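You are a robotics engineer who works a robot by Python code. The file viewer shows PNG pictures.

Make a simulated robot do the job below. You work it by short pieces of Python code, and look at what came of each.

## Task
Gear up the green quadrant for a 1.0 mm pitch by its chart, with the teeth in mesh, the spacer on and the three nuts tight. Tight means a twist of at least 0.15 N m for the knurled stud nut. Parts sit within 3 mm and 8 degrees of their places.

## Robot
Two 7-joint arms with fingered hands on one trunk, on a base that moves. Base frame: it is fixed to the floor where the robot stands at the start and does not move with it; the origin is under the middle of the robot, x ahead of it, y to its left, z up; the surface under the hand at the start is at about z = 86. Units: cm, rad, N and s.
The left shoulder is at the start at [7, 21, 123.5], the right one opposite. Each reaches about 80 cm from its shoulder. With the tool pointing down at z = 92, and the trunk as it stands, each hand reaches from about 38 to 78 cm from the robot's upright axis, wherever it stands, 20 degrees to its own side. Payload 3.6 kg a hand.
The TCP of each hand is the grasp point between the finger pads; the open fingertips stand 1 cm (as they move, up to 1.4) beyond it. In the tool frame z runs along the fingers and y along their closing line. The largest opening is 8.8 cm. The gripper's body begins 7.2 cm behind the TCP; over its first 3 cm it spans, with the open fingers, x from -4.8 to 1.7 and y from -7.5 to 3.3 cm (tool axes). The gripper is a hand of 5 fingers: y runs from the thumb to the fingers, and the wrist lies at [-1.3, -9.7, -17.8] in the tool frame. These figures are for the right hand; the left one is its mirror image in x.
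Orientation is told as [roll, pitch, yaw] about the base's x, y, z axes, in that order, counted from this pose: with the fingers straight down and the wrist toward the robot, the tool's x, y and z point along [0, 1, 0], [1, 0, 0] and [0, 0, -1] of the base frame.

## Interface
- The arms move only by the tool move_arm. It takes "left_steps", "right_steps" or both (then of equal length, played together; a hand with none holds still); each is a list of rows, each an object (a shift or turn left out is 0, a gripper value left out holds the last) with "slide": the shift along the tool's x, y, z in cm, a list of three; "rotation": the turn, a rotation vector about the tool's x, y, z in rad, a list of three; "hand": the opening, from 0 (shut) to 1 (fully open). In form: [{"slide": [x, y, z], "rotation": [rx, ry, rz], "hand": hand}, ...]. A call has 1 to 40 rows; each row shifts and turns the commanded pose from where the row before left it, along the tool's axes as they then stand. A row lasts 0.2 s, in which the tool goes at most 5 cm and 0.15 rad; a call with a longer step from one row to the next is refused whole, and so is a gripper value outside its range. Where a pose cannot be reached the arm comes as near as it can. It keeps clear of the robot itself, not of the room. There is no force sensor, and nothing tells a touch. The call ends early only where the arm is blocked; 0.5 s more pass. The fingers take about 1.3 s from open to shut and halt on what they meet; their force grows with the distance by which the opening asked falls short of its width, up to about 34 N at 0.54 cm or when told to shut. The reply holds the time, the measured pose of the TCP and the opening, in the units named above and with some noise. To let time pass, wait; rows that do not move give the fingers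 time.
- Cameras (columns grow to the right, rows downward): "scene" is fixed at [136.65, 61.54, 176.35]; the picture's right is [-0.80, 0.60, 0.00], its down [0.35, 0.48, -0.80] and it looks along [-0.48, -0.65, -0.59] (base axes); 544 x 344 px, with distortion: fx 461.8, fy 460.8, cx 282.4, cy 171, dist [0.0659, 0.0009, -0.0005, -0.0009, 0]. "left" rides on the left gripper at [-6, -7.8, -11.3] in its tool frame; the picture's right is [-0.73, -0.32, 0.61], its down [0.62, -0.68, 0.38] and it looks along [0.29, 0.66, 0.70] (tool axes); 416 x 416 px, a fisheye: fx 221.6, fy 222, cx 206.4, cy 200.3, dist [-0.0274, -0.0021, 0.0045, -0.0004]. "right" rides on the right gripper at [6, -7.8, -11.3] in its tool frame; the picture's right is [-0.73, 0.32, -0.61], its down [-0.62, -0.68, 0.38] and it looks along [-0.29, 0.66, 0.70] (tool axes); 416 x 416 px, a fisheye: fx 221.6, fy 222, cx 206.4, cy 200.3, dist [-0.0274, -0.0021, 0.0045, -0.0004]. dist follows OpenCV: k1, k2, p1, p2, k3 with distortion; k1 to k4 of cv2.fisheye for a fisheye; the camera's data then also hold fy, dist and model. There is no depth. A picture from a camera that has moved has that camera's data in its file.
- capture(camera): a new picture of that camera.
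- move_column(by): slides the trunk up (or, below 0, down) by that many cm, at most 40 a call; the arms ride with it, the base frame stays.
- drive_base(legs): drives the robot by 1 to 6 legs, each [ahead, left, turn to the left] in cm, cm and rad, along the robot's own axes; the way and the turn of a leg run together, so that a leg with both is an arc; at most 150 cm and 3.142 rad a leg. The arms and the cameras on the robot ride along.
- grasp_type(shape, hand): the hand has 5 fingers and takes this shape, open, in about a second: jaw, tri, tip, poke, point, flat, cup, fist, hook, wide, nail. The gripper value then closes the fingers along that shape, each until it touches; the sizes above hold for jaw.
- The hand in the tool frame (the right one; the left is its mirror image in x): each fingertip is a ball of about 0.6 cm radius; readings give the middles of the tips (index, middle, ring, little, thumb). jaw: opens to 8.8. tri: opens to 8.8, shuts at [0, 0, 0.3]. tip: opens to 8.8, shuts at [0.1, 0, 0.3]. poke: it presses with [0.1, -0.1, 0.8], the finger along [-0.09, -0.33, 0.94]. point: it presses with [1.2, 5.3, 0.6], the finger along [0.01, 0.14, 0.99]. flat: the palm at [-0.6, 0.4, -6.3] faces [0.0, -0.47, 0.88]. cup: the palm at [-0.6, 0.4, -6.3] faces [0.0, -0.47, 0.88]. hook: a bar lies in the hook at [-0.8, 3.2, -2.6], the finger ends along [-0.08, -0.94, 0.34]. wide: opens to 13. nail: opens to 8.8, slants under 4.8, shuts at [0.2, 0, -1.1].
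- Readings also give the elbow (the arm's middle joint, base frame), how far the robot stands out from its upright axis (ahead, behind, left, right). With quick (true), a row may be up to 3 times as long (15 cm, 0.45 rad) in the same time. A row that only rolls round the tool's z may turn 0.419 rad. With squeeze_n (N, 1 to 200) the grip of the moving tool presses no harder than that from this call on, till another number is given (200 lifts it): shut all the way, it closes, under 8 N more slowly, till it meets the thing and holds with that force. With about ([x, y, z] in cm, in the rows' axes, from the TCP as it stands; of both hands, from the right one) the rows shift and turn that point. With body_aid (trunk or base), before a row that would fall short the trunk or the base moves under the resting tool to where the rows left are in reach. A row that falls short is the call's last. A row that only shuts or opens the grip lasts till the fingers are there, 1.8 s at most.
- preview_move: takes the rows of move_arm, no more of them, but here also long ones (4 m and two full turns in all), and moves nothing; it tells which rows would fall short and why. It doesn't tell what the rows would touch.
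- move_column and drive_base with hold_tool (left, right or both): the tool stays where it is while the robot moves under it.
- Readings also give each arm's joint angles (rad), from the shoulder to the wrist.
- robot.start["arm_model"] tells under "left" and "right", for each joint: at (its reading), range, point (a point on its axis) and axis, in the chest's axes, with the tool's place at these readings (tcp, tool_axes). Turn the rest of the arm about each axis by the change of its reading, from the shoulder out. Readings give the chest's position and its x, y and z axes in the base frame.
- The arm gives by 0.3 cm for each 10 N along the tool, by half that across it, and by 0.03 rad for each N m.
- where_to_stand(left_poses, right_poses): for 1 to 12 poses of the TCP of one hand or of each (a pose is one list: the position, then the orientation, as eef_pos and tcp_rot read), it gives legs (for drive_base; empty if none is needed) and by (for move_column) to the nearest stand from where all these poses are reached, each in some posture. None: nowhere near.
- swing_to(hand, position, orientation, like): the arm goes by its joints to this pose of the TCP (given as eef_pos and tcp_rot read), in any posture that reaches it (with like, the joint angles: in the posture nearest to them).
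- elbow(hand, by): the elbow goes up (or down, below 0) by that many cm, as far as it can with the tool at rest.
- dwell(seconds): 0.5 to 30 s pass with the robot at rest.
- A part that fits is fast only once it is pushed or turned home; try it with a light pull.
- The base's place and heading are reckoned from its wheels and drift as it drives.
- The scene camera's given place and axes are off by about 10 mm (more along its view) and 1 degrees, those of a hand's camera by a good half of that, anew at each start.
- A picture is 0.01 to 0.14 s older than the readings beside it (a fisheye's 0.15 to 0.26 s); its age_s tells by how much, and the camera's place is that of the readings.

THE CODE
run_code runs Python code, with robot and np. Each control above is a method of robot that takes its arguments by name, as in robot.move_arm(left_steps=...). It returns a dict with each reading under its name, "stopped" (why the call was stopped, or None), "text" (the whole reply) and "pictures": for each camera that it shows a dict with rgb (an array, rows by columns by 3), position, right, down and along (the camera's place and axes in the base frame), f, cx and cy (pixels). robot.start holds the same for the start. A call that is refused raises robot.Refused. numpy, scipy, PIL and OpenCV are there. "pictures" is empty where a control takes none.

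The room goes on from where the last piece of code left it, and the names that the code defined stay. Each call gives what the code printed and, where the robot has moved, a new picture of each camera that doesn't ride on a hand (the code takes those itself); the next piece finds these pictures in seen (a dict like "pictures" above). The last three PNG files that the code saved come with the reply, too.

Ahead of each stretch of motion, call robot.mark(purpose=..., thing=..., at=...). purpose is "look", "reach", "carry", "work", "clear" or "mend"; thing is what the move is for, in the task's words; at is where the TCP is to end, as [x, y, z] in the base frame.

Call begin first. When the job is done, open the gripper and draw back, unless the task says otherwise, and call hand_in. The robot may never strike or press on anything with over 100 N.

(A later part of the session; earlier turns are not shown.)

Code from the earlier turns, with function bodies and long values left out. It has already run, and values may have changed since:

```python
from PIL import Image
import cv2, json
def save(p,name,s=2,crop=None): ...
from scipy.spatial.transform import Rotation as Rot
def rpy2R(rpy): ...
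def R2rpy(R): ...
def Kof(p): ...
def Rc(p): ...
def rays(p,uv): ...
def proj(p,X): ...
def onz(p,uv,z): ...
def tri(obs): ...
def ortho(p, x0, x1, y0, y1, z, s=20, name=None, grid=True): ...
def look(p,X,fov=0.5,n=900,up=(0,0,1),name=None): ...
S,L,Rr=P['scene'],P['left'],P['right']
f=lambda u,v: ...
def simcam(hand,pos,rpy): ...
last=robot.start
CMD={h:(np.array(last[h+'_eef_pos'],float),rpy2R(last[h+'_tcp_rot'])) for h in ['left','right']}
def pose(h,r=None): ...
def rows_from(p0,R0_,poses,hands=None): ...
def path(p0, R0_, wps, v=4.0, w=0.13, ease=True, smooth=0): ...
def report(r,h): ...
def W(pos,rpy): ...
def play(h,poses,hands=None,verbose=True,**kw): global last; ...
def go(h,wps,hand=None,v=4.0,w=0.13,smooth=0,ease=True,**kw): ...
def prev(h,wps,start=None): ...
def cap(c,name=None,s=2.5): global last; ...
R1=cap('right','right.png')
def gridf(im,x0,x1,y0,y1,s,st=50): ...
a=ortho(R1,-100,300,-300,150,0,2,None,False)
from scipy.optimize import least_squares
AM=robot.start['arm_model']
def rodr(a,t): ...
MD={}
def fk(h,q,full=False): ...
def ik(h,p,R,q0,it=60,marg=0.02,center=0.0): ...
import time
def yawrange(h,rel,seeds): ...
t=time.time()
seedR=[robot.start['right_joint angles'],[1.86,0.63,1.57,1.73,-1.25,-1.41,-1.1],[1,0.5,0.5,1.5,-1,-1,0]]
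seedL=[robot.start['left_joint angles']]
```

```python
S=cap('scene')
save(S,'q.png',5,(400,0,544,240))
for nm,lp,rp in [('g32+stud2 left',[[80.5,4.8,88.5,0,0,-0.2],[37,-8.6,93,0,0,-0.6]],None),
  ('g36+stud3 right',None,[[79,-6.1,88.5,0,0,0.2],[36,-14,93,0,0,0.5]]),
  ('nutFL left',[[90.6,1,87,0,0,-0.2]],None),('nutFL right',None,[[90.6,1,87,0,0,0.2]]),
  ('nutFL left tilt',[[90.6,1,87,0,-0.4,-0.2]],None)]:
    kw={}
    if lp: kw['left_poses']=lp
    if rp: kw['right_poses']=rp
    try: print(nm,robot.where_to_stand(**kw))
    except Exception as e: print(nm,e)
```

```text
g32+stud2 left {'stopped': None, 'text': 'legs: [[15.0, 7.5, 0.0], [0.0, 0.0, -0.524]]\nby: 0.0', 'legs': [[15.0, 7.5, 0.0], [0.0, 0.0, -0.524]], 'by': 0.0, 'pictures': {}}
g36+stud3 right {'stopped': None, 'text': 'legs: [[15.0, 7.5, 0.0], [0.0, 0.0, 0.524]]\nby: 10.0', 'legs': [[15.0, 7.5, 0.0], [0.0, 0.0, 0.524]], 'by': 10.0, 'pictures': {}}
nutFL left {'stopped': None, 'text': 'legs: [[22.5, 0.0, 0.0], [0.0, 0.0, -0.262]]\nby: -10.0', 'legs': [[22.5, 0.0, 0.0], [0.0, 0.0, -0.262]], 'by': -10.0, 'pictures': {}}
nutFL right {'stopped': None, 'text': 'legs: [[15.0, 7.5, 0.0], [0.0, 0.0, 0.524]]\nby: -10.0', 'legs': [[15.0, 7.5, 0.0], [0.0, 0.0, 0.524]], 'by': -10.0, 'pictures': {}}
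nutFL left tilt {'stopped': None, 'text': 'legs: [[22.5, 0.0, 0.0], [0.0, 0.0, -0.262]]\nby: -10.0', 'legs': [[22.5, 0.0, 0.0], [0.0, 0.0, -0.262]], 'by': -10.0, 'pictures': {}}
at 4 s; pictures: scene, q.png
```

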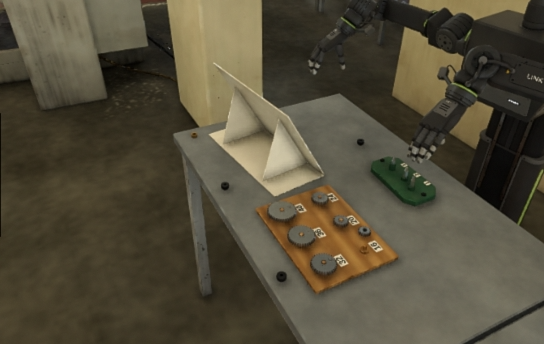

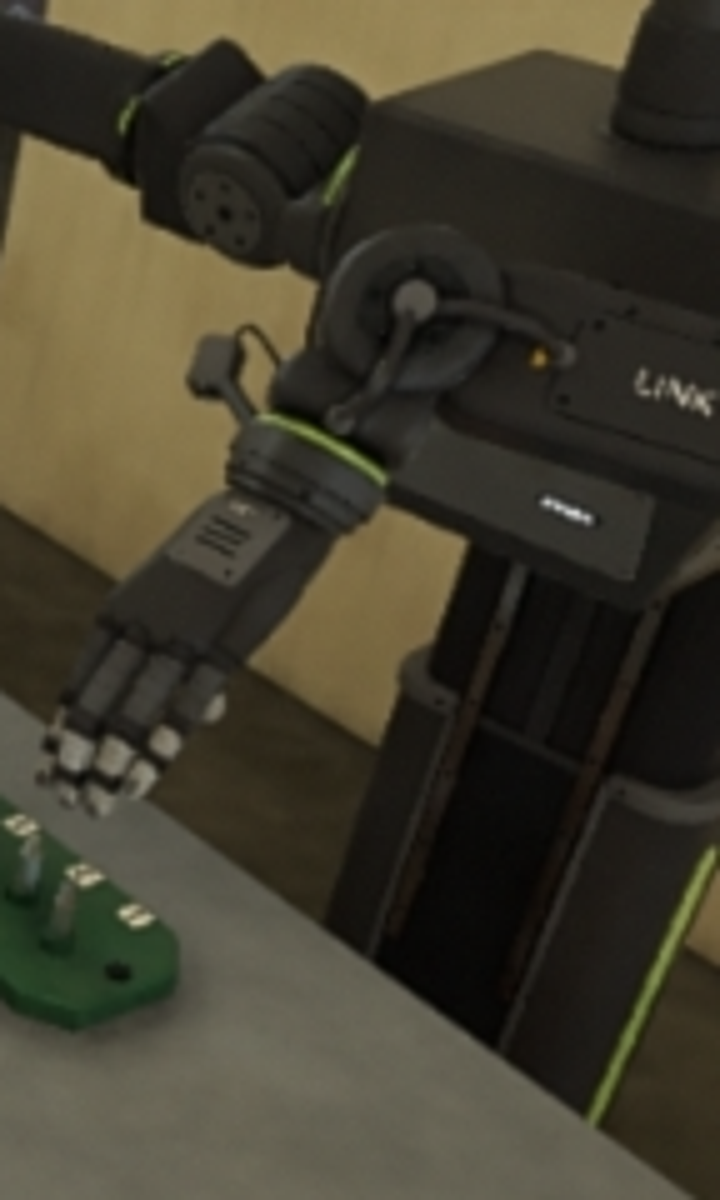

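```python
g=lambda u,v:(400+(u+.5)/5-.5,(v+.5)/5-.5)
def vline(uv):
    d=rays(S,uv); d=d[:,:2]/np.linalg.norm(d[:,:2],axis=1)[:,None]; return d.mean(0)
for nm,a,b in [('rails',[g(660,605),g(510,1000)],[g(515,570),g(385,950)]),('covers inner',[g(603,785),g(500,1045)],[g(455,712),g(375,955)])]:
    d1,d2=vline(a),vline(b); c=S['position'][:2]
    for x in (5,0,-5,-10,-15): print(nm,x,(c+d1*(x-c[0])/d1[0])[1].round(1),(c+d2*(x-c[0])/d2[0])[1].round(1))
# chest front lower corners
d=rays(S,[g(640,610),g(385,505)]); 
for x in (15,12,9,6): print(x,[ (S['position']+dd*(x-S['position'][0])/dd[0]).round(1) for dd in d])
for h,tg in [('left',[80.5,4.8,88.5]),('right',[79,-6.1,88.5]),('left',[79,-6.1,88.5]),('left',[90.6,1,87]),('right',[90.6,1,87])]:
  for dz in (0,-8):
    for pit in (0,-0.3):
      ok=None
      for bx in np.arange(0,20,1.):
        y=-0.2 if h=='left' else 0.2
        q,e=ik(h,np.array(tg)-[bx+.3,-.2,123.4+dz],rpy2R([0,pit,y]),robot.start[h+'_joint angles'])
        if e<0.05 and q[3]>0.35: ok=bx;break
      print(h,tg,'dz',dz,'pitch',pit,'base x needed',ok,q)
```

```text
rails 5 8.2 -0.7
rails 0 6.2 -3.1
rails -5 4.2 -5.5
rails -10 2.1 -7.8
rails -15 0.1 -10.2
covers inner 5 8.7 -1.4
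covers inner 0 6.7 -3.8
covers inner -5 4.7 -6.2
covers inner -10 2.7 -8.6
covers inner -15 0.7 -11.0
15 [array([ 15. ,  11.4, 110.2]), array([ 15. ,  -4.5, 110. ])]
12 [array([ 12. ,  10.2, 108.5]), array([ 12. ,  -6.2, 108.4])]
9 [array([  9. ,   8.9, 106.9]), array([  9. ,  -7.8, 106.7])]
6 [array([  6. ,   7.7, 105.3]), array([  6. ,  -9.4, 105.1])]
left [80.5, 4.8, 88.5] dz 0 pitch 0 base x needed 9.0 [ 1.3   0.03 -1.68  0.52  1.24 -0.67  0.48]
left [80.5, 4.8, 88.5] dz 0 pitch -0.3 base x needed 5.0 [ 1.25  0.01 -1.78  0.45  0.93 -0.34  0.82]
left [80.5, 4.8, 88.5] dz -8 pitch 0 base x needed 7.0 [ 1.42  0.02 -1.61  0.49  1.31 -0.81  0.38]
left [80.5, 4.8, 88.5] dz -8 pitch -0.3 base x needed 3.0 [ 1.38  0.05 -1.69  0.54  1.04 -0.47  0.66]
right [79, -6.1, 88.5] dz 0 pitch 0 base x needed 7.0 [ 1.18  0.01 -1.19  0.47 -2.27  0.77 -2.81]
right [79, -6.1, 88.5] dz 0 pitch -0.3 base x needed 3.0 [ 1.12 -0.02 -1.08  0.38 -2.53  0.41 -2.73]
right [79, -6.1, 88.5] dz -8 pitch 0 base x needed 5.0 [ 1.34 -0.   -1.21  0.43 -2.15  0.88 -2.87]
right [79, -6.1, 88.5] dz -8 pitch -0.3 base x needed 1.0 [ 1.25  0.03 -1.15  0.48 -2.4   0.56 -2.74]
left [79, -6.1, 88.5] dz 0 pitch 0 base x needed 11.0 [ 1.29 -0.19 -1.73  0.47  1.11 -0.74  0.72]
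left [79, -6.1, 88.5] dz 0 pitch -0.3 base x needed 7.0 [ 1.23 -0.19 -1.79  0.42  0.68 -0.47  1.11]
left [79, -6.1, 88.5] dz -8 pitch 0 base x needed 9.0 [ 1.42 -0.19 -1.66  0.46  1.19 -0.85  0.62]
left [79, -6.1, 88.5] dz -8 pitch -0.3 base x needed 5.0 [ 1.38 -0.14 -1.73  0.54  0.83 -0.59  0.97]
left [90.6, 1, 87] dz 0 pitch 0 base x needed None [ 1.24 -0.24 -1.78  0.07  1.54 -0.61  0.22]
left [90.6, 1, 87] dz 0 pitch -0.3 base x needed 17.0 [ 1.22 -0.03 -1.79  0.51  0.69 -0.4   1.08]
left [90.6, 1, 87] dz -8 pitch 0 base x needed 18.0 [ 1.39 -0.09 -1.62  0.4   1.28 -0.79  0.42]
left [90.6, 1, 87] dz -8 pitch -0.3 base x needed 14.0 [ 1.35 -0.05 -1.7   0.45  0.99 -0.47  0.73]
right [90.6, 1, 87] dz 0 pitch 0 base x needed None [ 1.24 -0.14 -1.66  0.35 -1.97  0.67 -2.62]
right [90.6, 1, 87] dz 0 pitch -0.3 base x needed 18.0 [ 1.07 -0.05 -1.26  0.57 -2.8   0.52 -2.27]
right [90.6, 1, 87] dz -8 pitch 0 base x needed 19.0 [ 1.32 -0.1  -1.34  0.48 -2.19  0.88 -2.66]
right [90.6, 1, 87] dz -8 pitch -0.3 base x needed 15.0 [ 1.22 -0.07 -1.23  0.52 -2.58  0.6  -2.47]
at 4 s; pictures: none, as the robot has not moved
```

```python
print('joint line',onz(S,[f(1170,860),f(1360,758)],86),onz(L,[f(441,530),f(560,1039)],86))
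def prevp(h,wps,v=4.5,w=0.14,short=True):
    poses=path(*CMD[h],wps,v,w,False)
    if len(poses)>40: poses=wps
    rows=rows_from(*CMD[h],poses)
    r=robot.preview_move(**{h+'_steps':rows}); t=r['text'].split('\n')[0]
    print(len(rows),t[:300]); return r
for bx in (5,9):
  for yaw in (-0.5,-0.9):
    print('left',bx,yaw,end=' ')
    prevp('left',[W([80.5-bx,4.8,96],[0,0,-0.3]),W([80.5-bx,4.8,88.5],[0,0,-0.3]),W([80.5-bx,4.8,98],[0,0,-0.3]),W([37-bx,-8.6,98],[0,0,yaw]),W([37-bx,-8.6,89],[0,0,yaw])])
  for yaw in (0.4,0.8):
    print('right',bx,yaw,end=' ')
    prevp('right',[W([50,-15,105],[0,0,0.3]),W([79-bx,-6,96],[0,0,0.3]),W([79-bx,-6,88.5],[0,0,0.3]),W([79-bx,-6,98],[0,0,0.3]),W([36-bx,-14,98],[0,0,yaw]),W([36-bx,-14,90],[0,0,yaw])])
```

```text
joint line [[69.07 37.61 86.  ]
 [45.68 41.28 86.  ]] [[95.39 34.21 86.  ]
 [35.95 42.22 86.  ]]
left 5 -0.5 23 left hand would fall short: row 7, 8 (row 7: the arm is stretched; short by 2.4 cm and 0.017 rad; another posture of the arm reaches the last pose; with body_aid the robot looks for a place from which the rows are in reach)
left 5 -0.9 23 left hand would fall short: row 7, 8 (row 7: the arm is stretched; short by 2.4 cm and 0.017 rad; another posture of the arm reaches the last pose; with body_aid the robot looks for a place from which the rows are in reach)
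right 5 0.4 28 right hand would fall short: row 13, 14, 25, 26 (row 13: joint 7 at its end (1 is at the shoulder); short by 1.0 cm and 0.0 rad; the last pose is in reach with the trunk moved by 5.0 cm; with body_aid the robot looks for a place from which the rows are in reach)
right 5 0.8 28 right hand would fall short: row 13, 14, 25, 26 (row 13: joint 7 at its end (1 is at the shoulder); short by 1.0 cm and 0.0 rad; the last pose is in reach with the trunk moved by 5.0 cm; with body_aid the robot looks for a place from which the rows are in reach)
left 9 -0.5 22 every row is in reach
left 9 -0.9 22 every row is in reach
right 9 0.4 27 right hand would fall short: row 23, 24, 25 (row 23: joint 4 at its end (1 is at the shoulder); short by 1.8 cm and 0.0 rad; the last pose is in reach with the trunk moved by 10.0 cm; with body_aid the robot looks for a place from which the rows are in reach)
right 9 0.8 27 right hand would fall short: row 24, 25 (row 24: joint 4 at its end (1 is at the shoulder); short by 4.5 cm and 0.052 rad; the last pose is in reach with the trunk moved by 5.0 cm; with body_aid the robot looks for a place from which the rows are in reach)
at 4 s; pictures: scene
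```

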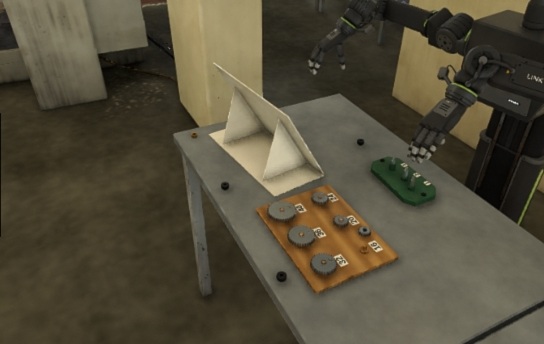

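```python
for bx,by,bh in [(12,0,0),(12,-3,0),(9,0,-0.15),(10,-3,-0.1)]:
  print('base',bx,by,bh)
  Rb=Rot.from_euler('z',bh).as_matrix()
  def WB(p,yaw): return W(Rb.T@(np.array(p)-[bx,by,0]),[0,0,yaw-bh])
  for g_,s_,zs in [([63.4,1.7,88],[39,-4],89),([80.5,4.8,88.5],[37,-8.6],89),([65,-15.3,88.5],[37,-8.6],90),([79,-6.1,88.5],[36,-14.3],90)]:
    prevp('left',[WB([g_[0],g_[1],96],-0.4),WB(g_,-0.4),WB([g_[0],g_[1],98],-0.4),WB(s_+[98],-0.7),WB(s_+[zs],-0.7)])
```

```text
base 12 0 0
18 left hand would fall short: row 16 (row 16: joint 4 at its end (1 is at the shoulder); short by 1.0 cm and 0.017 rad; another posture of the arm reaches the last pose; with body_aid the robot looks for a place from which the rows are in reach)
22 left hand would fall short: row 20, 21 (row 20: the arm would meet the robot's body; short by 1.0 cm and 0.0 rad; another posture of the arm reaches the last pose; with body_aid the robot looks for a place from which the rows are in reach)
20 left hand would fall short: row 19, 20 (row 19: the arm would meet the robot's body; short by 3.0 cm and 0.0 rad; another posture of the arm reaches the last pose; with body_aid the robot looks for a place from which the rows are in reach)
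22 left hand would fall short: row 20, 21 (row 20: the arm would meet the robot's body; short by 1.0 cm and 0.0 rad; another posture of the arm reaches the last pose; with body_aid the robot looks for a place from which the rows are in reach)
base 12 -3 0
17 left hand would fall short: row 14, 15 (row 14: joint 4 at its end (1 is at the shoulder); short by 1.7 cm and 0.017 rad; another posture of the arm reaches the last pose; with body_aid the robot looks for a place from which the rows are in reach)
22 left hand would fall short: row 20 (row 20: joint 4 at its end (1 is at the shoulder); short by 2.1 cm and 0.017 rad; another posture of the arm reaches the last pose; with body_aid the robot looks for a place from which the rows are in reach)
20 left hand would fall short: row 19, 20 (row 19: the arm would meet the robot's body; short by 3.6 cm and 0.0 rad; another posture of the arm reaches the last pose; with body_aid the robot looks for a place from which the rows are in reach)
22 left hand would fall short: row 20, 21 (row 20: the arm would meet the robot's body; short by 1.2 cm and 0.0 rad; another posture of the arm reaches the last pose; with body_aid the robot looks for a place from which the rows are in reach)
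base 9 0 -0.15
17 left hand would fall short: row 15 (row 15: joint 4 at its end (1 is at the shoulder); short by 4.0 cm and 0.052 rad; another posture of the arm reaches the last pose; with body_aid the robot looks for a place from which the rows are in reach)
22 every row is in reach
19 every row is in reach
22 every row is in reach
base 10 -3 -0.1
17 left hand would fall short: row 14, 15 (row 14: joint 4 at its end (1 is at the shoulder); short by 2.5 cm and 0.017 rad; another posture of the arm reaches the last pose; with body_aid the robot looks for a place from which the rows are in reach)
22 left hand would fall short: row 20 (row 20: joint 4 at its end (1 is at the shoulder); short by 4.1 cm and 0.017 rad; another posture of the arm reaches the last pose; with body_aid the robot looks for a place from which the rows are in reach)
19 left hand would fall short: row 17 (row 17: joint 4 at its end (1 is at the shoulder); short by 0.8 cm and 0.0 rad; another posture of the arm reaches the last pose; with body_aid the robot looks for a place from which the rows are in reach)
21 every row is in reach
at 4 s; pictures: scene
```

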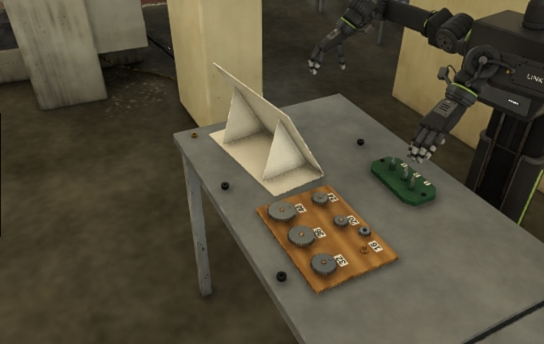

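```python
def avgcap(c,n=5):
    global last
    ims=[];ps=[];rs=[];pos=[];Rs=[];tips=[]
    for i in range(n):
        r=robot.capture(camera=c); p=r['pictures'][c]; ims.append(p['rgb'].astype(float)); ps.append(p)
        rs.append(r)
    p=dict(ps[-1]); p['rgb']=np.clip(np.mean(ims,0)+.5,0,255).astype(np.uint8)
    for k in ('position','right','down','along'): p[k]=np.mean([x[k] for x in ps],0)
    p['spread']=np.std([x['position'] for x in ps],0); p['name']=c
    p['noise']=np.std(ims,0).mean(); p['keys']=list(rs[-1].keys())
    return p
L0=avgcap('left'); print(L0['spread'],L0['noise'],L0['keys'],L0['position'],L['position'])
R1=avgcap('right'); S0=avgcap('scene',8); print(R1['spread'],R1['noise'],S0['noise'])
robot.mark(purpose='reach',thing='gear 16 (A)',at=[63.4,1.7,88.3])
last=robot.grasp_type(shape='tri',hand='left'); print(last['text'])
prevp('left',[W([60.5,6,107],[0,0,-0.25])])
```

```text
[0. 0. 0.] 3.292304225752052 ['stopped', 'text', 'taken', 'pictures'] [ 49.75   5.15 129.29] [ 49.77   5.15 129.25]
[0. 0. 0.] 4.3590603804808765 0.6905333667987474
clock: 4.7
left_eef_pos: [57.63, 10.93, 117.98]
left_tcp_rot: [0.003, 0.001, 0.002]
left_gripper_width: 8.63
left_shape: tri
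left_fingertips: [[-0.64, 4.85, 0.21], [0.76, 5.0, 0.23], [2.12, -0.56, -4.32], [3.1, -0.64, -4.7], [-0.04, -4.97, 0.05]]
left_joint angles: [1.855, 0.635, -1.566, 1.733, 1.246, -1.414, 1.121]
left_elbow: [32.03, 37.08, 131.19]
right_eef_pos: [43.97, -38.03, 115.27]
right_tcp_rot: [0.004, -0.002, -0.285]
right_gripper_width: 8.77
right_shape: jaw
right_fingertips: [[0.52, 4.94, 0.2], [-0.97, 5.01, 0.28], [-2.27, 5.01, -0.08], [-3.62, 4.76, -1.6], [0.02, -4.99, 0.13]]
right_joint angles: [2.777, 1.546, -2.456, 2.199, -1.88, 1.419, -2.215]
right_elbow: [9.94, -51.92, 125.6]
trunk travel left (down, up): [-77.1, 16.9]
robot x, y, heading: [-0.29, 0.2, -0.001]
stands out: [63.9, 26.7, 43.1, 58.4]
chest position: [0.19, -0.17, 123.78]
chest axes: [[1.0, 0.0, -0.0024], [0.0, 1.0, 0.0009], [0.0024, -0.0009, 1.0]]
3 every row is in reach
at 5 s; pictures: scene
```

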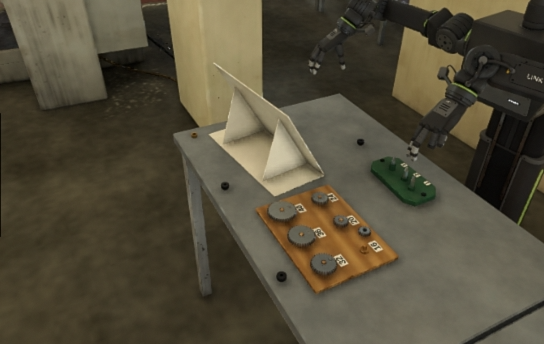

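```python
VIEWS=[]
def snap(c,name=None,n=6,s=2.5):
    p=avgcap(c,n)
    if c!='scene':
        p['tcp'],p['R']=pose(c); p['tips']=np.array(last[c+'_fingertips']); p['w']=last[c+'_gripper_width']; p['base']=last['robot x, y, heading']; p['q']=last[c+'_joint angles']
    p['id']=len(VIEWS); VIEWS.append(p)
    if name: save(p,name,s)
    return p
L0=snap('left'); R1=snap('right'); S0=snap('scene')
go('left',[W([60.5,6,107],[0,0,-0.25])],hand=0.85)
L1=snap('left','a.png')
prevp('left',[W([63.2,1.9,96],[0,0,-0.55])])
go('left',[W([63.2,1.9,96],[0,0,-0.55])],hand=0.6)
L2=snap('left','b.png')
print(last['left_fingertips'])
```

```text
left t 7.0 pos [ 60.14   6.21 107.16] rpy [0.001, 0.0, -0.254] err [-0.36  0.21  0.16] rerr [0.001, -0.0, -0.004] w 7.49 stop None
   q [1.738, 0.532, -1.747, 1.632, 1.176, -1.066, 0.993] elbow [34.85, 34.1, 127.35]
3 every row is in reach
left t 8.5 pos [63.01  2.02 96.23] rpy [0.0, 0.002, -0.552] err [-0.19  0.12  0.23] rerr [0.001, 0.002, -0.002] w 5.3 stop None
   q [1.515, 0.377, -1.785, 1.328, 1.223, -0.756, 0.59] elbow [36.59, 29.65, 121.12]
[[-0.7, 3.33, 0.34], [0.7, 3.17, 0.34], [2.1, -0.64, -4.61], [3.02, -0.7, -5.21], [0.02, -3.33, 0.26]]
at 9 s; pictures: scene, a.png, b.png
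```

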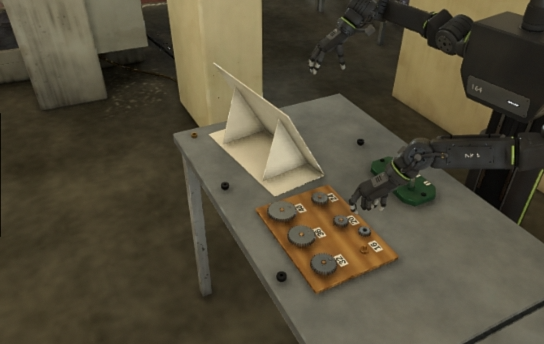

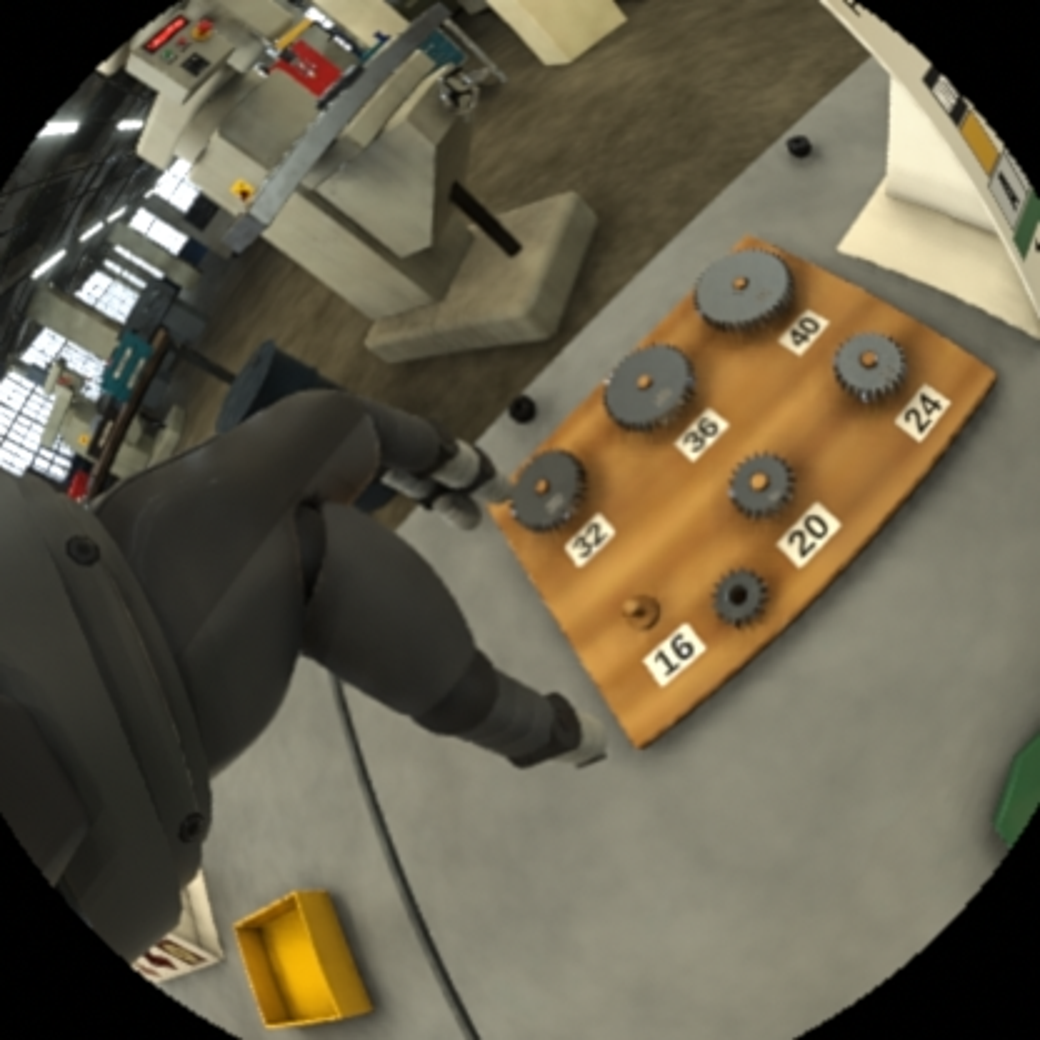

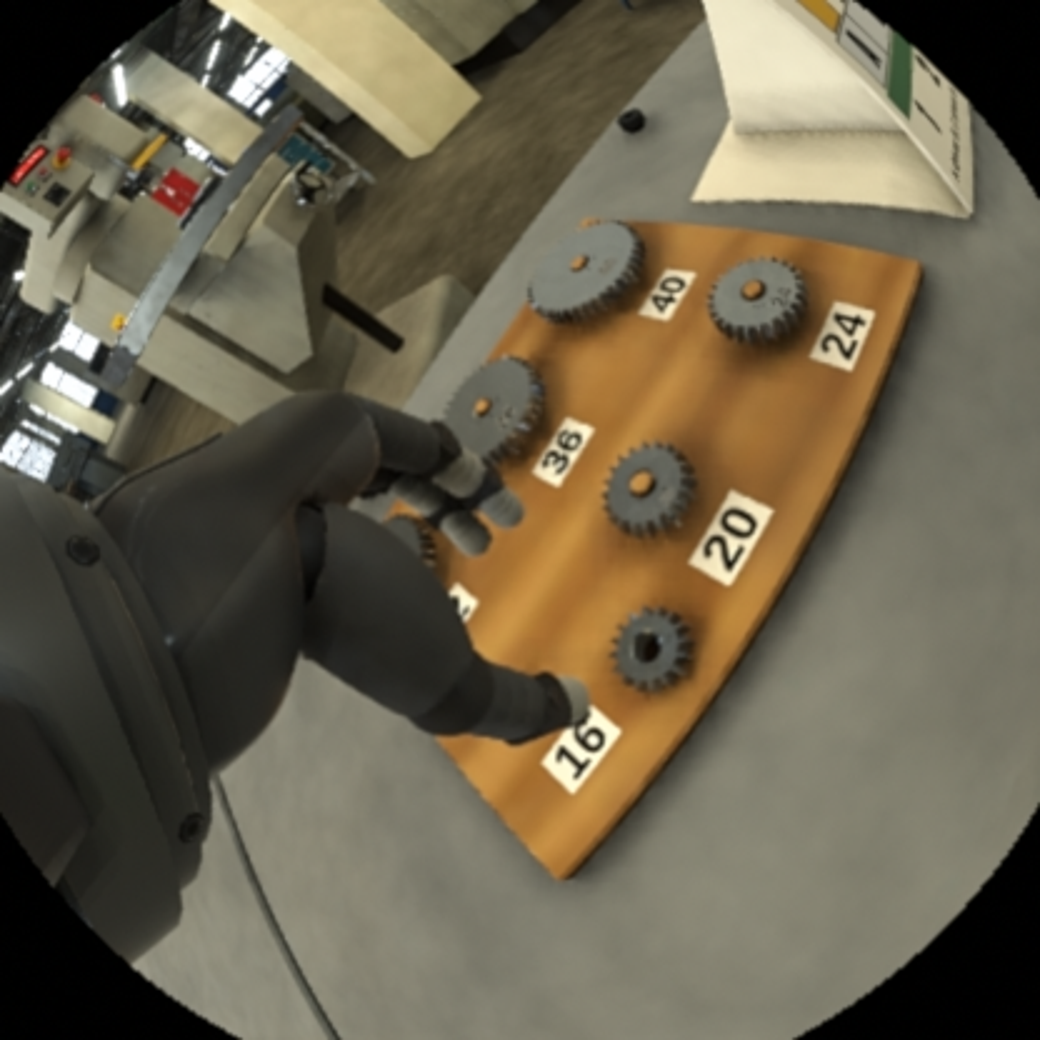

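```python
ims=[ortho(p,56,90,-26,14,86.9,12) for p in (L0,L1,L2,Rr)]
Image.fromarray(np.vstack([np.hstack(ims[:2]),np.hstack(ims[2:])])).save('a.png')
ortho(L2,60,67,-2,5,88.1,120,'b.png')
```

```text
at 9 s; pictures: a.png, b.png
```

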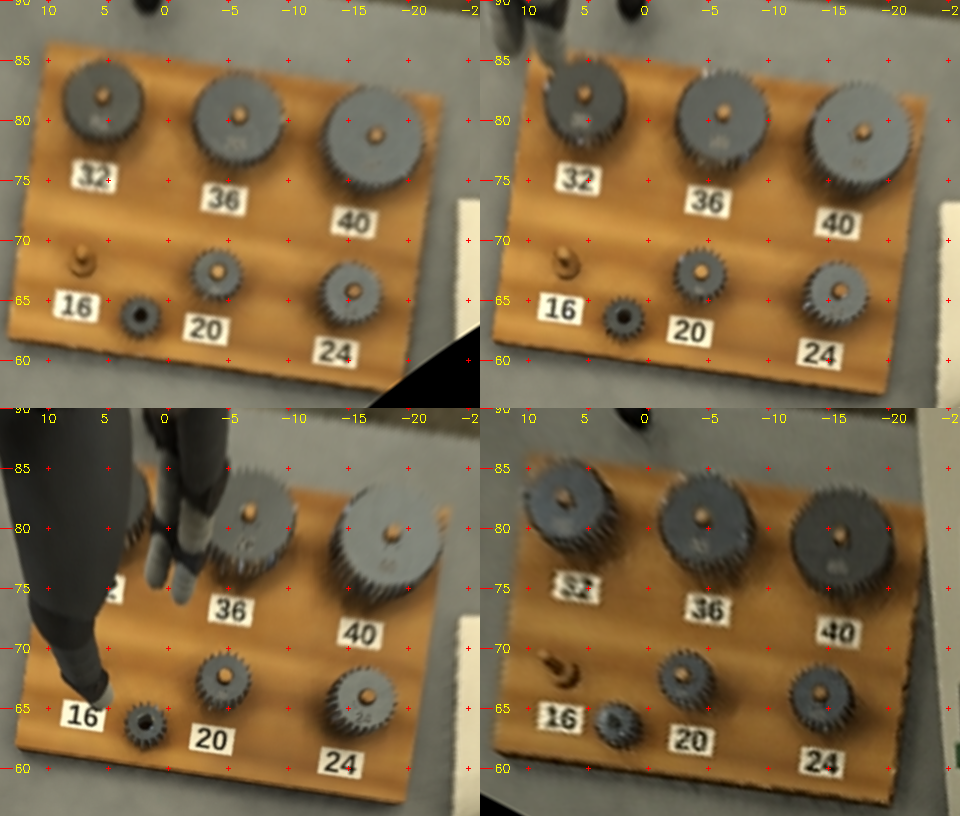

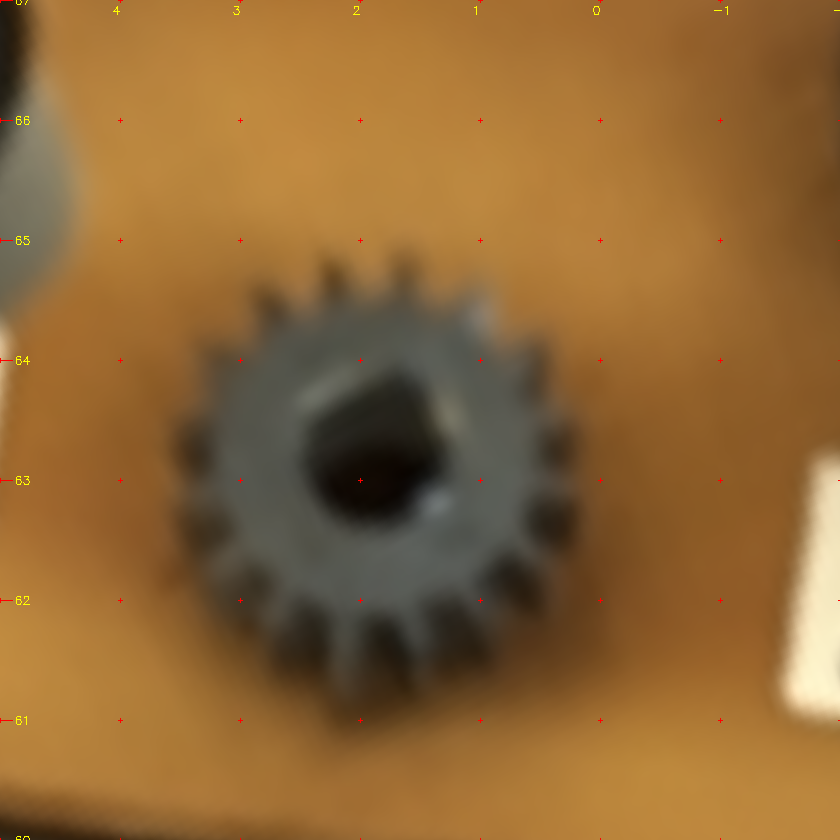

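```python
CAL={'left':np.zeros(6),'right':np.zeros(6),'scene':np.zeros(6)}
def cal(p,c=None):
    c=CAL[p['name']] if c is None else c
    q=dict(p); R=Rc(p)
    q['position']=p['position']+R@c[:3]
    R2=R@Rot.from_rotvec(c[3:6]).as_matrix()
    q['right'],q['down'],q['along']=R2.T
    return q
Rr['name']='right'; Rr['id']=-1
def patch(p,X,half=2.6,s=15):
    xs=X[0]+half-(np.arange(int(2*half*s)))/s; ys=X[1]+half-(np.arange(int(2*half*s)))/s
    Y,XX=np.meshgrid(ys,xs)
    uv=proj(p,np.c_[XX.ravel(),Y.ravel(),np.full(XX.size,X[2])]).astype(np.float32)
    return cv2.remap(p['rgb'],uv[:,0].reshape(XX.shape),uv[:,1].reshape(XX.shape),cv2.INTER_CUBIC)
def match(pref,p,X,half=2.4,srch=2.0,s=15,ch=2):
    t=patch(pref,X,half,s).astype(np.float32)[...,ch]; im=patch(p,X,half+srch,s).astype(np.float32)[...,ch]
    m=cv2.matchTemplate(im,t,cv2.TM_CCOEFF_NORMED); i,j=np.unravel_index(m.argmax(),m.shape)
    if i in (0,m.shape[0]-1) or j in (0,m.shape[1]-1): return None,0
    di=0.5*(m[i-1,j]-m[i+1,j])/(m[i-1,j]-2*m[i,j]+m[i+1,j]); dj=0.5*(m[i,j-1]-m[i,j+1])/(m[i,j-1]-2*m[i,j]+m[i,j+1])
    X2=np.array(X,float)+[srch-(i+di)/s,srch-(j+dj)/s,0]
    return proj(p,X2)[0],m[i,j]
lab={'l16':[64.3,7.3,86.9],'l20':[62.4,-3.5,86.9],'l24':[60.5,-14.3,86.9],'l32':[75.1,5.8,86.9],'l36':[73.2,-5,86.9],'l40':[71.4,-15.9,86.9]}
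OBS=[]
for k,X in lab.items():
    OBS.append((k,L1,proj(L1,X)[0]))
    for nm,p in [('L0',L0),('L2',L2),('Rr',Rr),('R1',R1),('S0',S0)]:
        if nm=='L2' and k in('l16','l32'): continue
        if nm=='R1' and k in('l16','l20'): continue
        uv,sc=match(L1,p,X,srch=2.0 if nm!='S0' else 4)
        print(k,nm,uv,round(float(sc),2),end=' | ')
        if sc>0.75: OBS.append((k,p,uv))
    print()
def blob(p,uv,r=4,fn=None):
    im=p['rgb'].astype(float); u,v=uv
    for it in range(4):
        U,V=np.meshgrid(np.arange(int(u)-r-1,int(u)+r+3),np.arange(int(v)-r-1,int(v)+r+3))
        a=im[V,U]; wv=fn(a); msk=np.hypot(U-u,V-v)<=r
        wv=np.clip(wv-(wv[msk].min()+0.35*(wv[msk].max()-wv[msk].min())),0,None)*msk
        u,v=(wv*U).sum()/wv.sum(),(wv*V).sum()/wv.sum()
    return np.array([u,v])
peg=lambda a:a[...,0]-a[...,2]
pg={'p32':[(L0,f(677,442)),(L1,f(542,486)),(Rr,f(208,169)),(R1,f(64,162)),(S0,f(809,656))],
'p36':[(L0,f(775,376)),(L1,f(644,382)),(L2,f(482,406)),(Rr,f(261,226)),(R1,f(128,202)),(S0,f(754,586))],
'p40':[(L0,f(866,313)),(L1,f(740,283)),(L2,f(579,263)),(Rr,f(326,293)),(R1,f(203,251)),(S0,f(704,524))],
'p24':[(L0,f(954,408)),(L1,f(870,358)),(L2,f(752,290)),(Rr,f(231,348)),(R1,f(119,332)),(S0,f(800,494))],
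'p20':[(L0,f(852,481)),(L1,f(759,481)),(L2,f(641,483)),(Rr,f(164,268)),(R1,f(37,273)),(S0,f(851,549))]}
for k,o in pg.items():
    for p,uv in o: OBS.append((k,p,blob(p,uv,6 if p is L2 else 4,peg)))
dark=lambda a:-a.sum(-1)
for k,o in {'nFL':[(L0,f(662,369)),(L1,f(523,409)),(Rr,f(280,174)),(R1,f(139,147)),(S0,f(704,690))],'nFR':[(L0,f(934,195)),(L1,f(798,146)),(L2,f(631,121)),(S0,f(562,464))],'nN':[(Rr,f(159,826)),(R1,f(162,830)),(S0,f(901,354))]}.items():
    for p,uv in o: OBS.append((k,p,blob(p,uv,10 if k=='nN' and p is not S0 else 7,dark)))
def BA(OBS,verbose=True,perview=True,extra=None):
    keys=sorted({o[0] for o in OBS}); X0=[]
    for k in keys: X0.append(tri([(cal(p),uv) for kk,p,uv in OBS if kk==k])[0])
    vs=list({id(o[1]):o[1] for o in OBS}.values())
    grp={id(v):([keys.index(o[0]) for o in OBS if o[1] is v],np.array([o[2] for o in OBS if o[1] is v])) for v in vs}
    names=['left','right','scene']
    def un(x): return {n:x[6*i:6*i+6] for i,n in enumerate(names)},x[18:18+6*len(vs)].reshape(-1,6),x[18+6*len(vs):].reshape(-1,3)
    def res(x):
        C,D,X=un(x); r=[]
        for v,d in zip(vs,D):
            idx,uv=grp[id(v)]; r.append(((proj(cal(v,C[v['name']]+d),X[idx])-uv)/0.25).ravel())
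        for n in names:
            sg=np.array([.6]*3+[.011]*3)*(1.7 if n=='scene' else 1); r.append(C[n]/sg)
        r.append((D/np.array([.03]*3+[.0015]*3)).ravel())
        if extra: r.append(extra(C,dict(zip(keys,X))))
        return np.concatenate(r)
    x0=np.r_[np.concatenate([CAL[n] for n in names]),np.zeros(6*len(vs)),np.ravel(X0)]
    s=least_squares(res,x0,loss='soft_l1',f_scale=2,x_scale='jac'); C,D,X=un(s.x)
    cov=np.linalg.inv(s.jac.T@s.jac); sd=np.sqrt(np.diag(cov))
    if verbose:
        for i,n in enumerate(names): print(n,C[n][:3],(C[n][3:]*1000).round(1),'sd',sd[6*i:6*i+3],(sd[6*i+3:6*i+6]*1000).round(1))
        for v,d in zip(vs,D):
            idx,uv=grp[id(v)]; e=proj(cal(v,C[v['name']]+d),X[idx])-uv; print(v['name'],v['id'],len(idx),'rms',np.sqrt((e**2).mean()).round(2),d[:3],(d[3:]*1000).round(1))
        for k,x,s_ in zip(keys,X,sd[18+6*len(vs):].reshape(-1,3)): print(k,x,s_)
    return C,dict(zip(keys,X))
C,XW=BA(OBS)
```

```text
l16 L0 [304.38 238.95] 0.98 | l16 Rr [31.45 91.93] 0.96 | l16 S0 [375.01 245.74] 0.95 | 
l20 L0 [351.42 211.51] 0.98 | l20 L2 [292.07 214.22] 0.98 | l20 Rr [ 50.11 119.81] 0.97 | l20 S0 [351.97 219.67] 0.84 | 
l24 L0 [392.97 183.39] 0.98 | l24 L2 [337.01 133.31] 0.99 | l24 Rr [ 75.17 153.8 ] 0.96 | l24 R1 [ 34.08 152.04] 0.97 | l24 S0 [331.85 196.81] 0.77 | 
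l32 L0 [283.04 196.89] 0.98 | l32 Rr [65.94 77.62] 0.96 | l32 R1 [10.87 79.59] 0.95 | l32 S0 [340.25 259.8 ] 0.89 | 
l36 L0 [324.6  171.42] 0.99 | l36 L2 [224.78 179.88] 0.98 | l36 Rr [ 85.77 101.95] 0.97 | l36 R1 [34.83 97.92] 0.96 | l36 S0 [318.87 232.02] 0.84 | 
l40 L0 [362.71 146.03] 0.99 | l40 L2 [266.44 116.51] 0.98 | l40 Rr [110.97 131.37] 0.95 | l40 R1 [ 65.   119.94] 0.96 | l40 S0 [299.58 207.64] 0.74 | 
left [ 0.11  0.1  -0.28] [-2.7  6.7 -1.2] sd [0.3  0.27 0.36] [5.6 4.8 4.5]
right [ 0.03  0.   -0.37] [-10.6  -0.   -0.1] sd [0.33 0.29 0.35] [5.3 5.1 4.9]
scene [1.08 0.66 0.88] [ -5.3   1.2 -16.1] sd [0.77 0.76 0.71] [5.5 5.5 6.7]
left 3 13 rms 0.11 [-0.01 -0.02  0.02] [ 1.  -1.1  2.3]
left 0 13 rms 0.09 [ 0.01  0.   -0.02] [ 0.7  2.6 -0.1]
right -1 13 rms 0.09 [-0.01 -0.    0.  ] [-0.6 -0.7  0.1]
scene 2 13 rms 0.17 [0. 0. 0.] [-0.   0.  -0.1]
left 4 9 rms 0.11 [ 0.    0.01 -0.01] [-2.  -0.9 -2.2]
right 1 11 rms 0.08 [ 0.01  0.   -0.  ] [ 0.4  0.7 -0.1]
l16 [64.02  7.28 86.56] [0.27 0.24 0.48]
l20 [62.09 -3.63 86.59] [0.24 0.23 0.47]
l24 [ 60.14 -14.54  86.61] [0.22 0.24 0.47]
l32 [74.88  5.73 86.59] [0.29 0.28 0.48]
l36 [72.92 -5.17 86.62] [0.27 0.27 0.47]
l40 [ 71.07 -16.14  86.65] [0.26 0.27 0.47]
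nFL [90.3   1.24 86.34] [0.33 0.35 0.49]
nFR [ 83.44 -37.8   86.19] [0.33 0.39 0.5 ]
nN [ 31.35 -32.41  85.87] [0.24 0.25 0.59]
p20 [66.08 -4.15 88.65] [0.25 0.24 0.46]
p24 [ 64.61 -15.12  88.57] [0.23 0.25 0.46]
p32 [80.1   5.04 88.55] [0.3  0.3  0.48]
p36 [78.58 -5.93 88.57] [0.28 0.29 0.47]
p40 [ 77.06 -16.87  88.58] [0.27 0.29 0.47]
at 9 s; pictures: none, as the robot has not moved
```

```python
CAL.update(C)
from PIL import ImageDraw
def overlay(p,crop,s,balls=(),pts=(),lines=(),name=None,gamma=0.7,raw=False):
    q=p if raw else cal(p)
    rgb=(255*(p['rgb']/255.)**gamma).astype(np.uint8)
    im=Image.fromarray(rgb).crop(crop).resize((int((crop[2]-crop[0])*s),int((crop[3]-crop[1])*s)),Image.BICUBIC); d=ImageDraw.Draw(im)
    T=lambda uv:[((u-crop[0]+.5)*s-.5,(v-crop[1]+.5)*s-.5) for u,v in uv]
    for X,r in balls:
        a=X-q['position']; a/=np.linalg.norm(a); e1=np.cross(a,[0,0,1]); e1/=np.linalg.norm(e1); e2=np.cross(a,e1)
        t=np.linspace(0,2*np.pi,40)[:,None]; d.line(T(proj(q,X+r*(np.cos(t)*e1+np.sin(t)*e2))),fill=(0,255,0))
    for X in pts:
        u,v=T(proj(q,X))[0]; d.line([u-4,v,u+4,v],fill=(255,0,0)); d.line([u,v-4,u,v+4],fill=(255,0,0))
    for l in lines: d.line(T(proj(q,l)),fill=(0,255,255))
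    if name: im.save(name)
    return np.array(im)
def tipballs(p): return [(p['tcp']+p['R']@t,0.6) for t in p['tips'][[0,1,4]]]
a=[overlay(p,(150,160,270,330),4,tipballs(p)) for p in (L0,L1,L2)]
Image.fromarray(np.hstack(a)).save('a.png')
overlay(R1,(150,160,270,330),5,tipballs(R1),name='b.png');
```

```text
at 9 s; pictures: a.png, b.png
```

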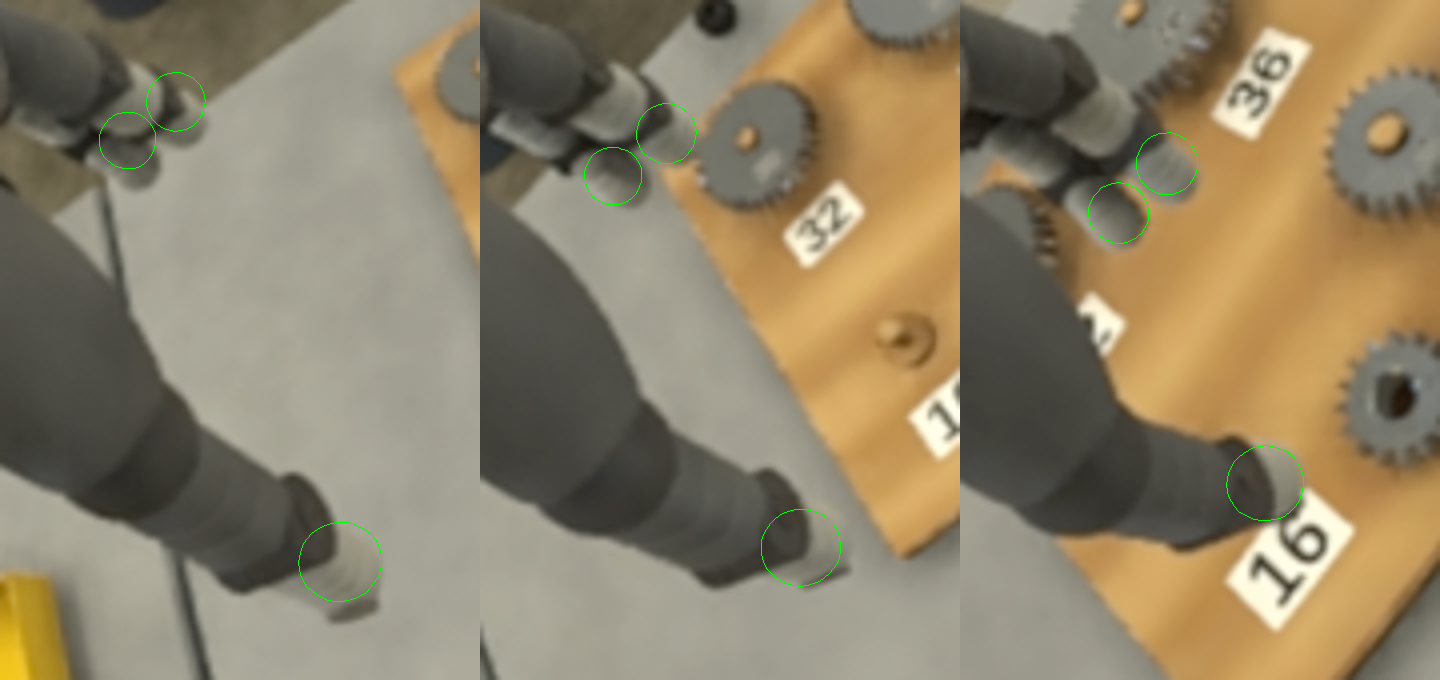

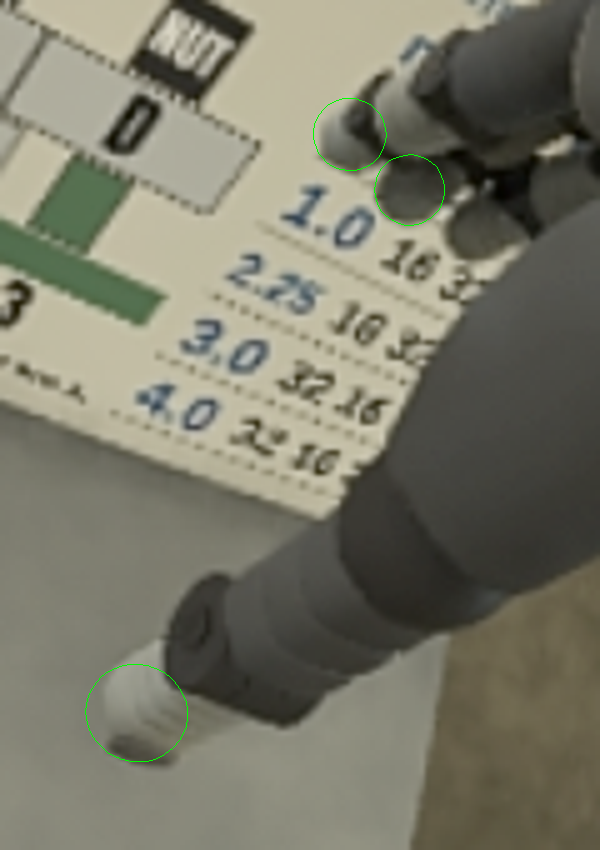

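```python
for tg,yaw in [([45,-11,95],1.0),([44,-12,96],1.1),([43,-20,96],1.1)]:
    prevp('right',[W([44,-26,106],[0,0,0.35]),W(tg,[0,0,yaw])])
    p=simcam('right',tg,[0,0,yaw]); print(p['position'],(proj(p,[[38.5,-1.5,91],[36.5,-6.5,91],[35.5,-12.5,91]])*2.5).round().tolist())
Sc=cal(S0)
print('stud bases',onz(Sc,[(360+513/10,140+485/10),(360+445/10,140+385/10),(360+326/10,140+290/10)],87.7))
for b,t in [((513,485),(540,365)),((445,385),(466,272)),((326,290),(338,172))]:
    X=onz(Sc,[(360+b[0]/10,140+b[1]/10)],87.7)[0]
    zs=np.linspace(88,96,81); e=[np.linalg.norm(proj(Sc,[X[0],X[1],z])[0]-[360+t[0]/10,140+t[1]/10]) for z in zs]; print(zs[np.argmin(e)])
```

```text
10 every row is in reach
[ 35.74 -14.32 106.3 ] [[268.0, 347.0], [189.0, 462.0], [138.0, 664.0]]
10 every row is in reach
[ 35.11 -16.23 107.3 ] [[315.0, 346.0], [237.0, 438.0], [173.0, 608.0]]
10 right hand would fall short: row 9, 10 (row 9: joint 3, 7 at its end (1 is at the shoulder); short by 2.2 cm and 0.14 rad; another posture of the arm reaches the last pose; with body_aid the robot looks for a place from which the rows are in reach)
[ 34.11 -24.23 107.3 ] [[365.0, 236.0], [307.0, 287.0], [250.0, 390.0]]
stud bases [[ 38.82  -2.7   87.7 ]
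 [ 36.72  -7.28  87.7 ]
 [ 36.03 -12.88  87.7 ]]
92.3
92.0
92.2
at 9 s; pictures: scene
```

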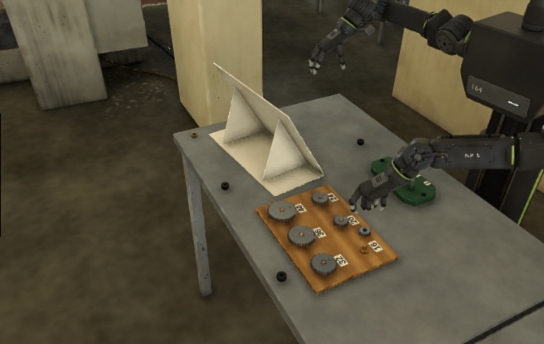

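```python
robot.mark(purpose='look',thing='studs of the green quadrant',at=[45,-11,95])
go('right',[W([44.5,-21,102],[0,0,0.6])])
R2=snap('right','a.png')
go('right',[W([45,-11,95],[0,0,1.0])])
R3=snap('right','b.png',n=12)
look(cal(R3),[37,-7.5,90],1.0,name='c.png',up=(1,0,0.0));
```

```text
right t 10.6 pos [ 44.43 -21.39 101.76] rpy [0.0, 0.008, 0.598] err [-0.07 -0.39 -0.24] rerr [-0.005, 0.007, -0.002] w 8.77 stop None
   q [1.986, 1.248, -2.18, 2.257, -1.937, 0.745, -2.592] elbow [18.74, -49.56, 126.68]
right t 12.5 pos [ 45.02 -11.    94.75] rpy [0.001, 0.004, 1.002] err [ 0.02  0.   -0.25] rerr [-0.003, 0.003, 0.002] w 8.77 stop None
   q [1.765, 0.867, -2.185, 2.082, -1.965, 0.487, -2.738] elbow [28.7, -43.13, 126.04]
at 13 s; pictures: scene, a.png, b.png, c.png
```

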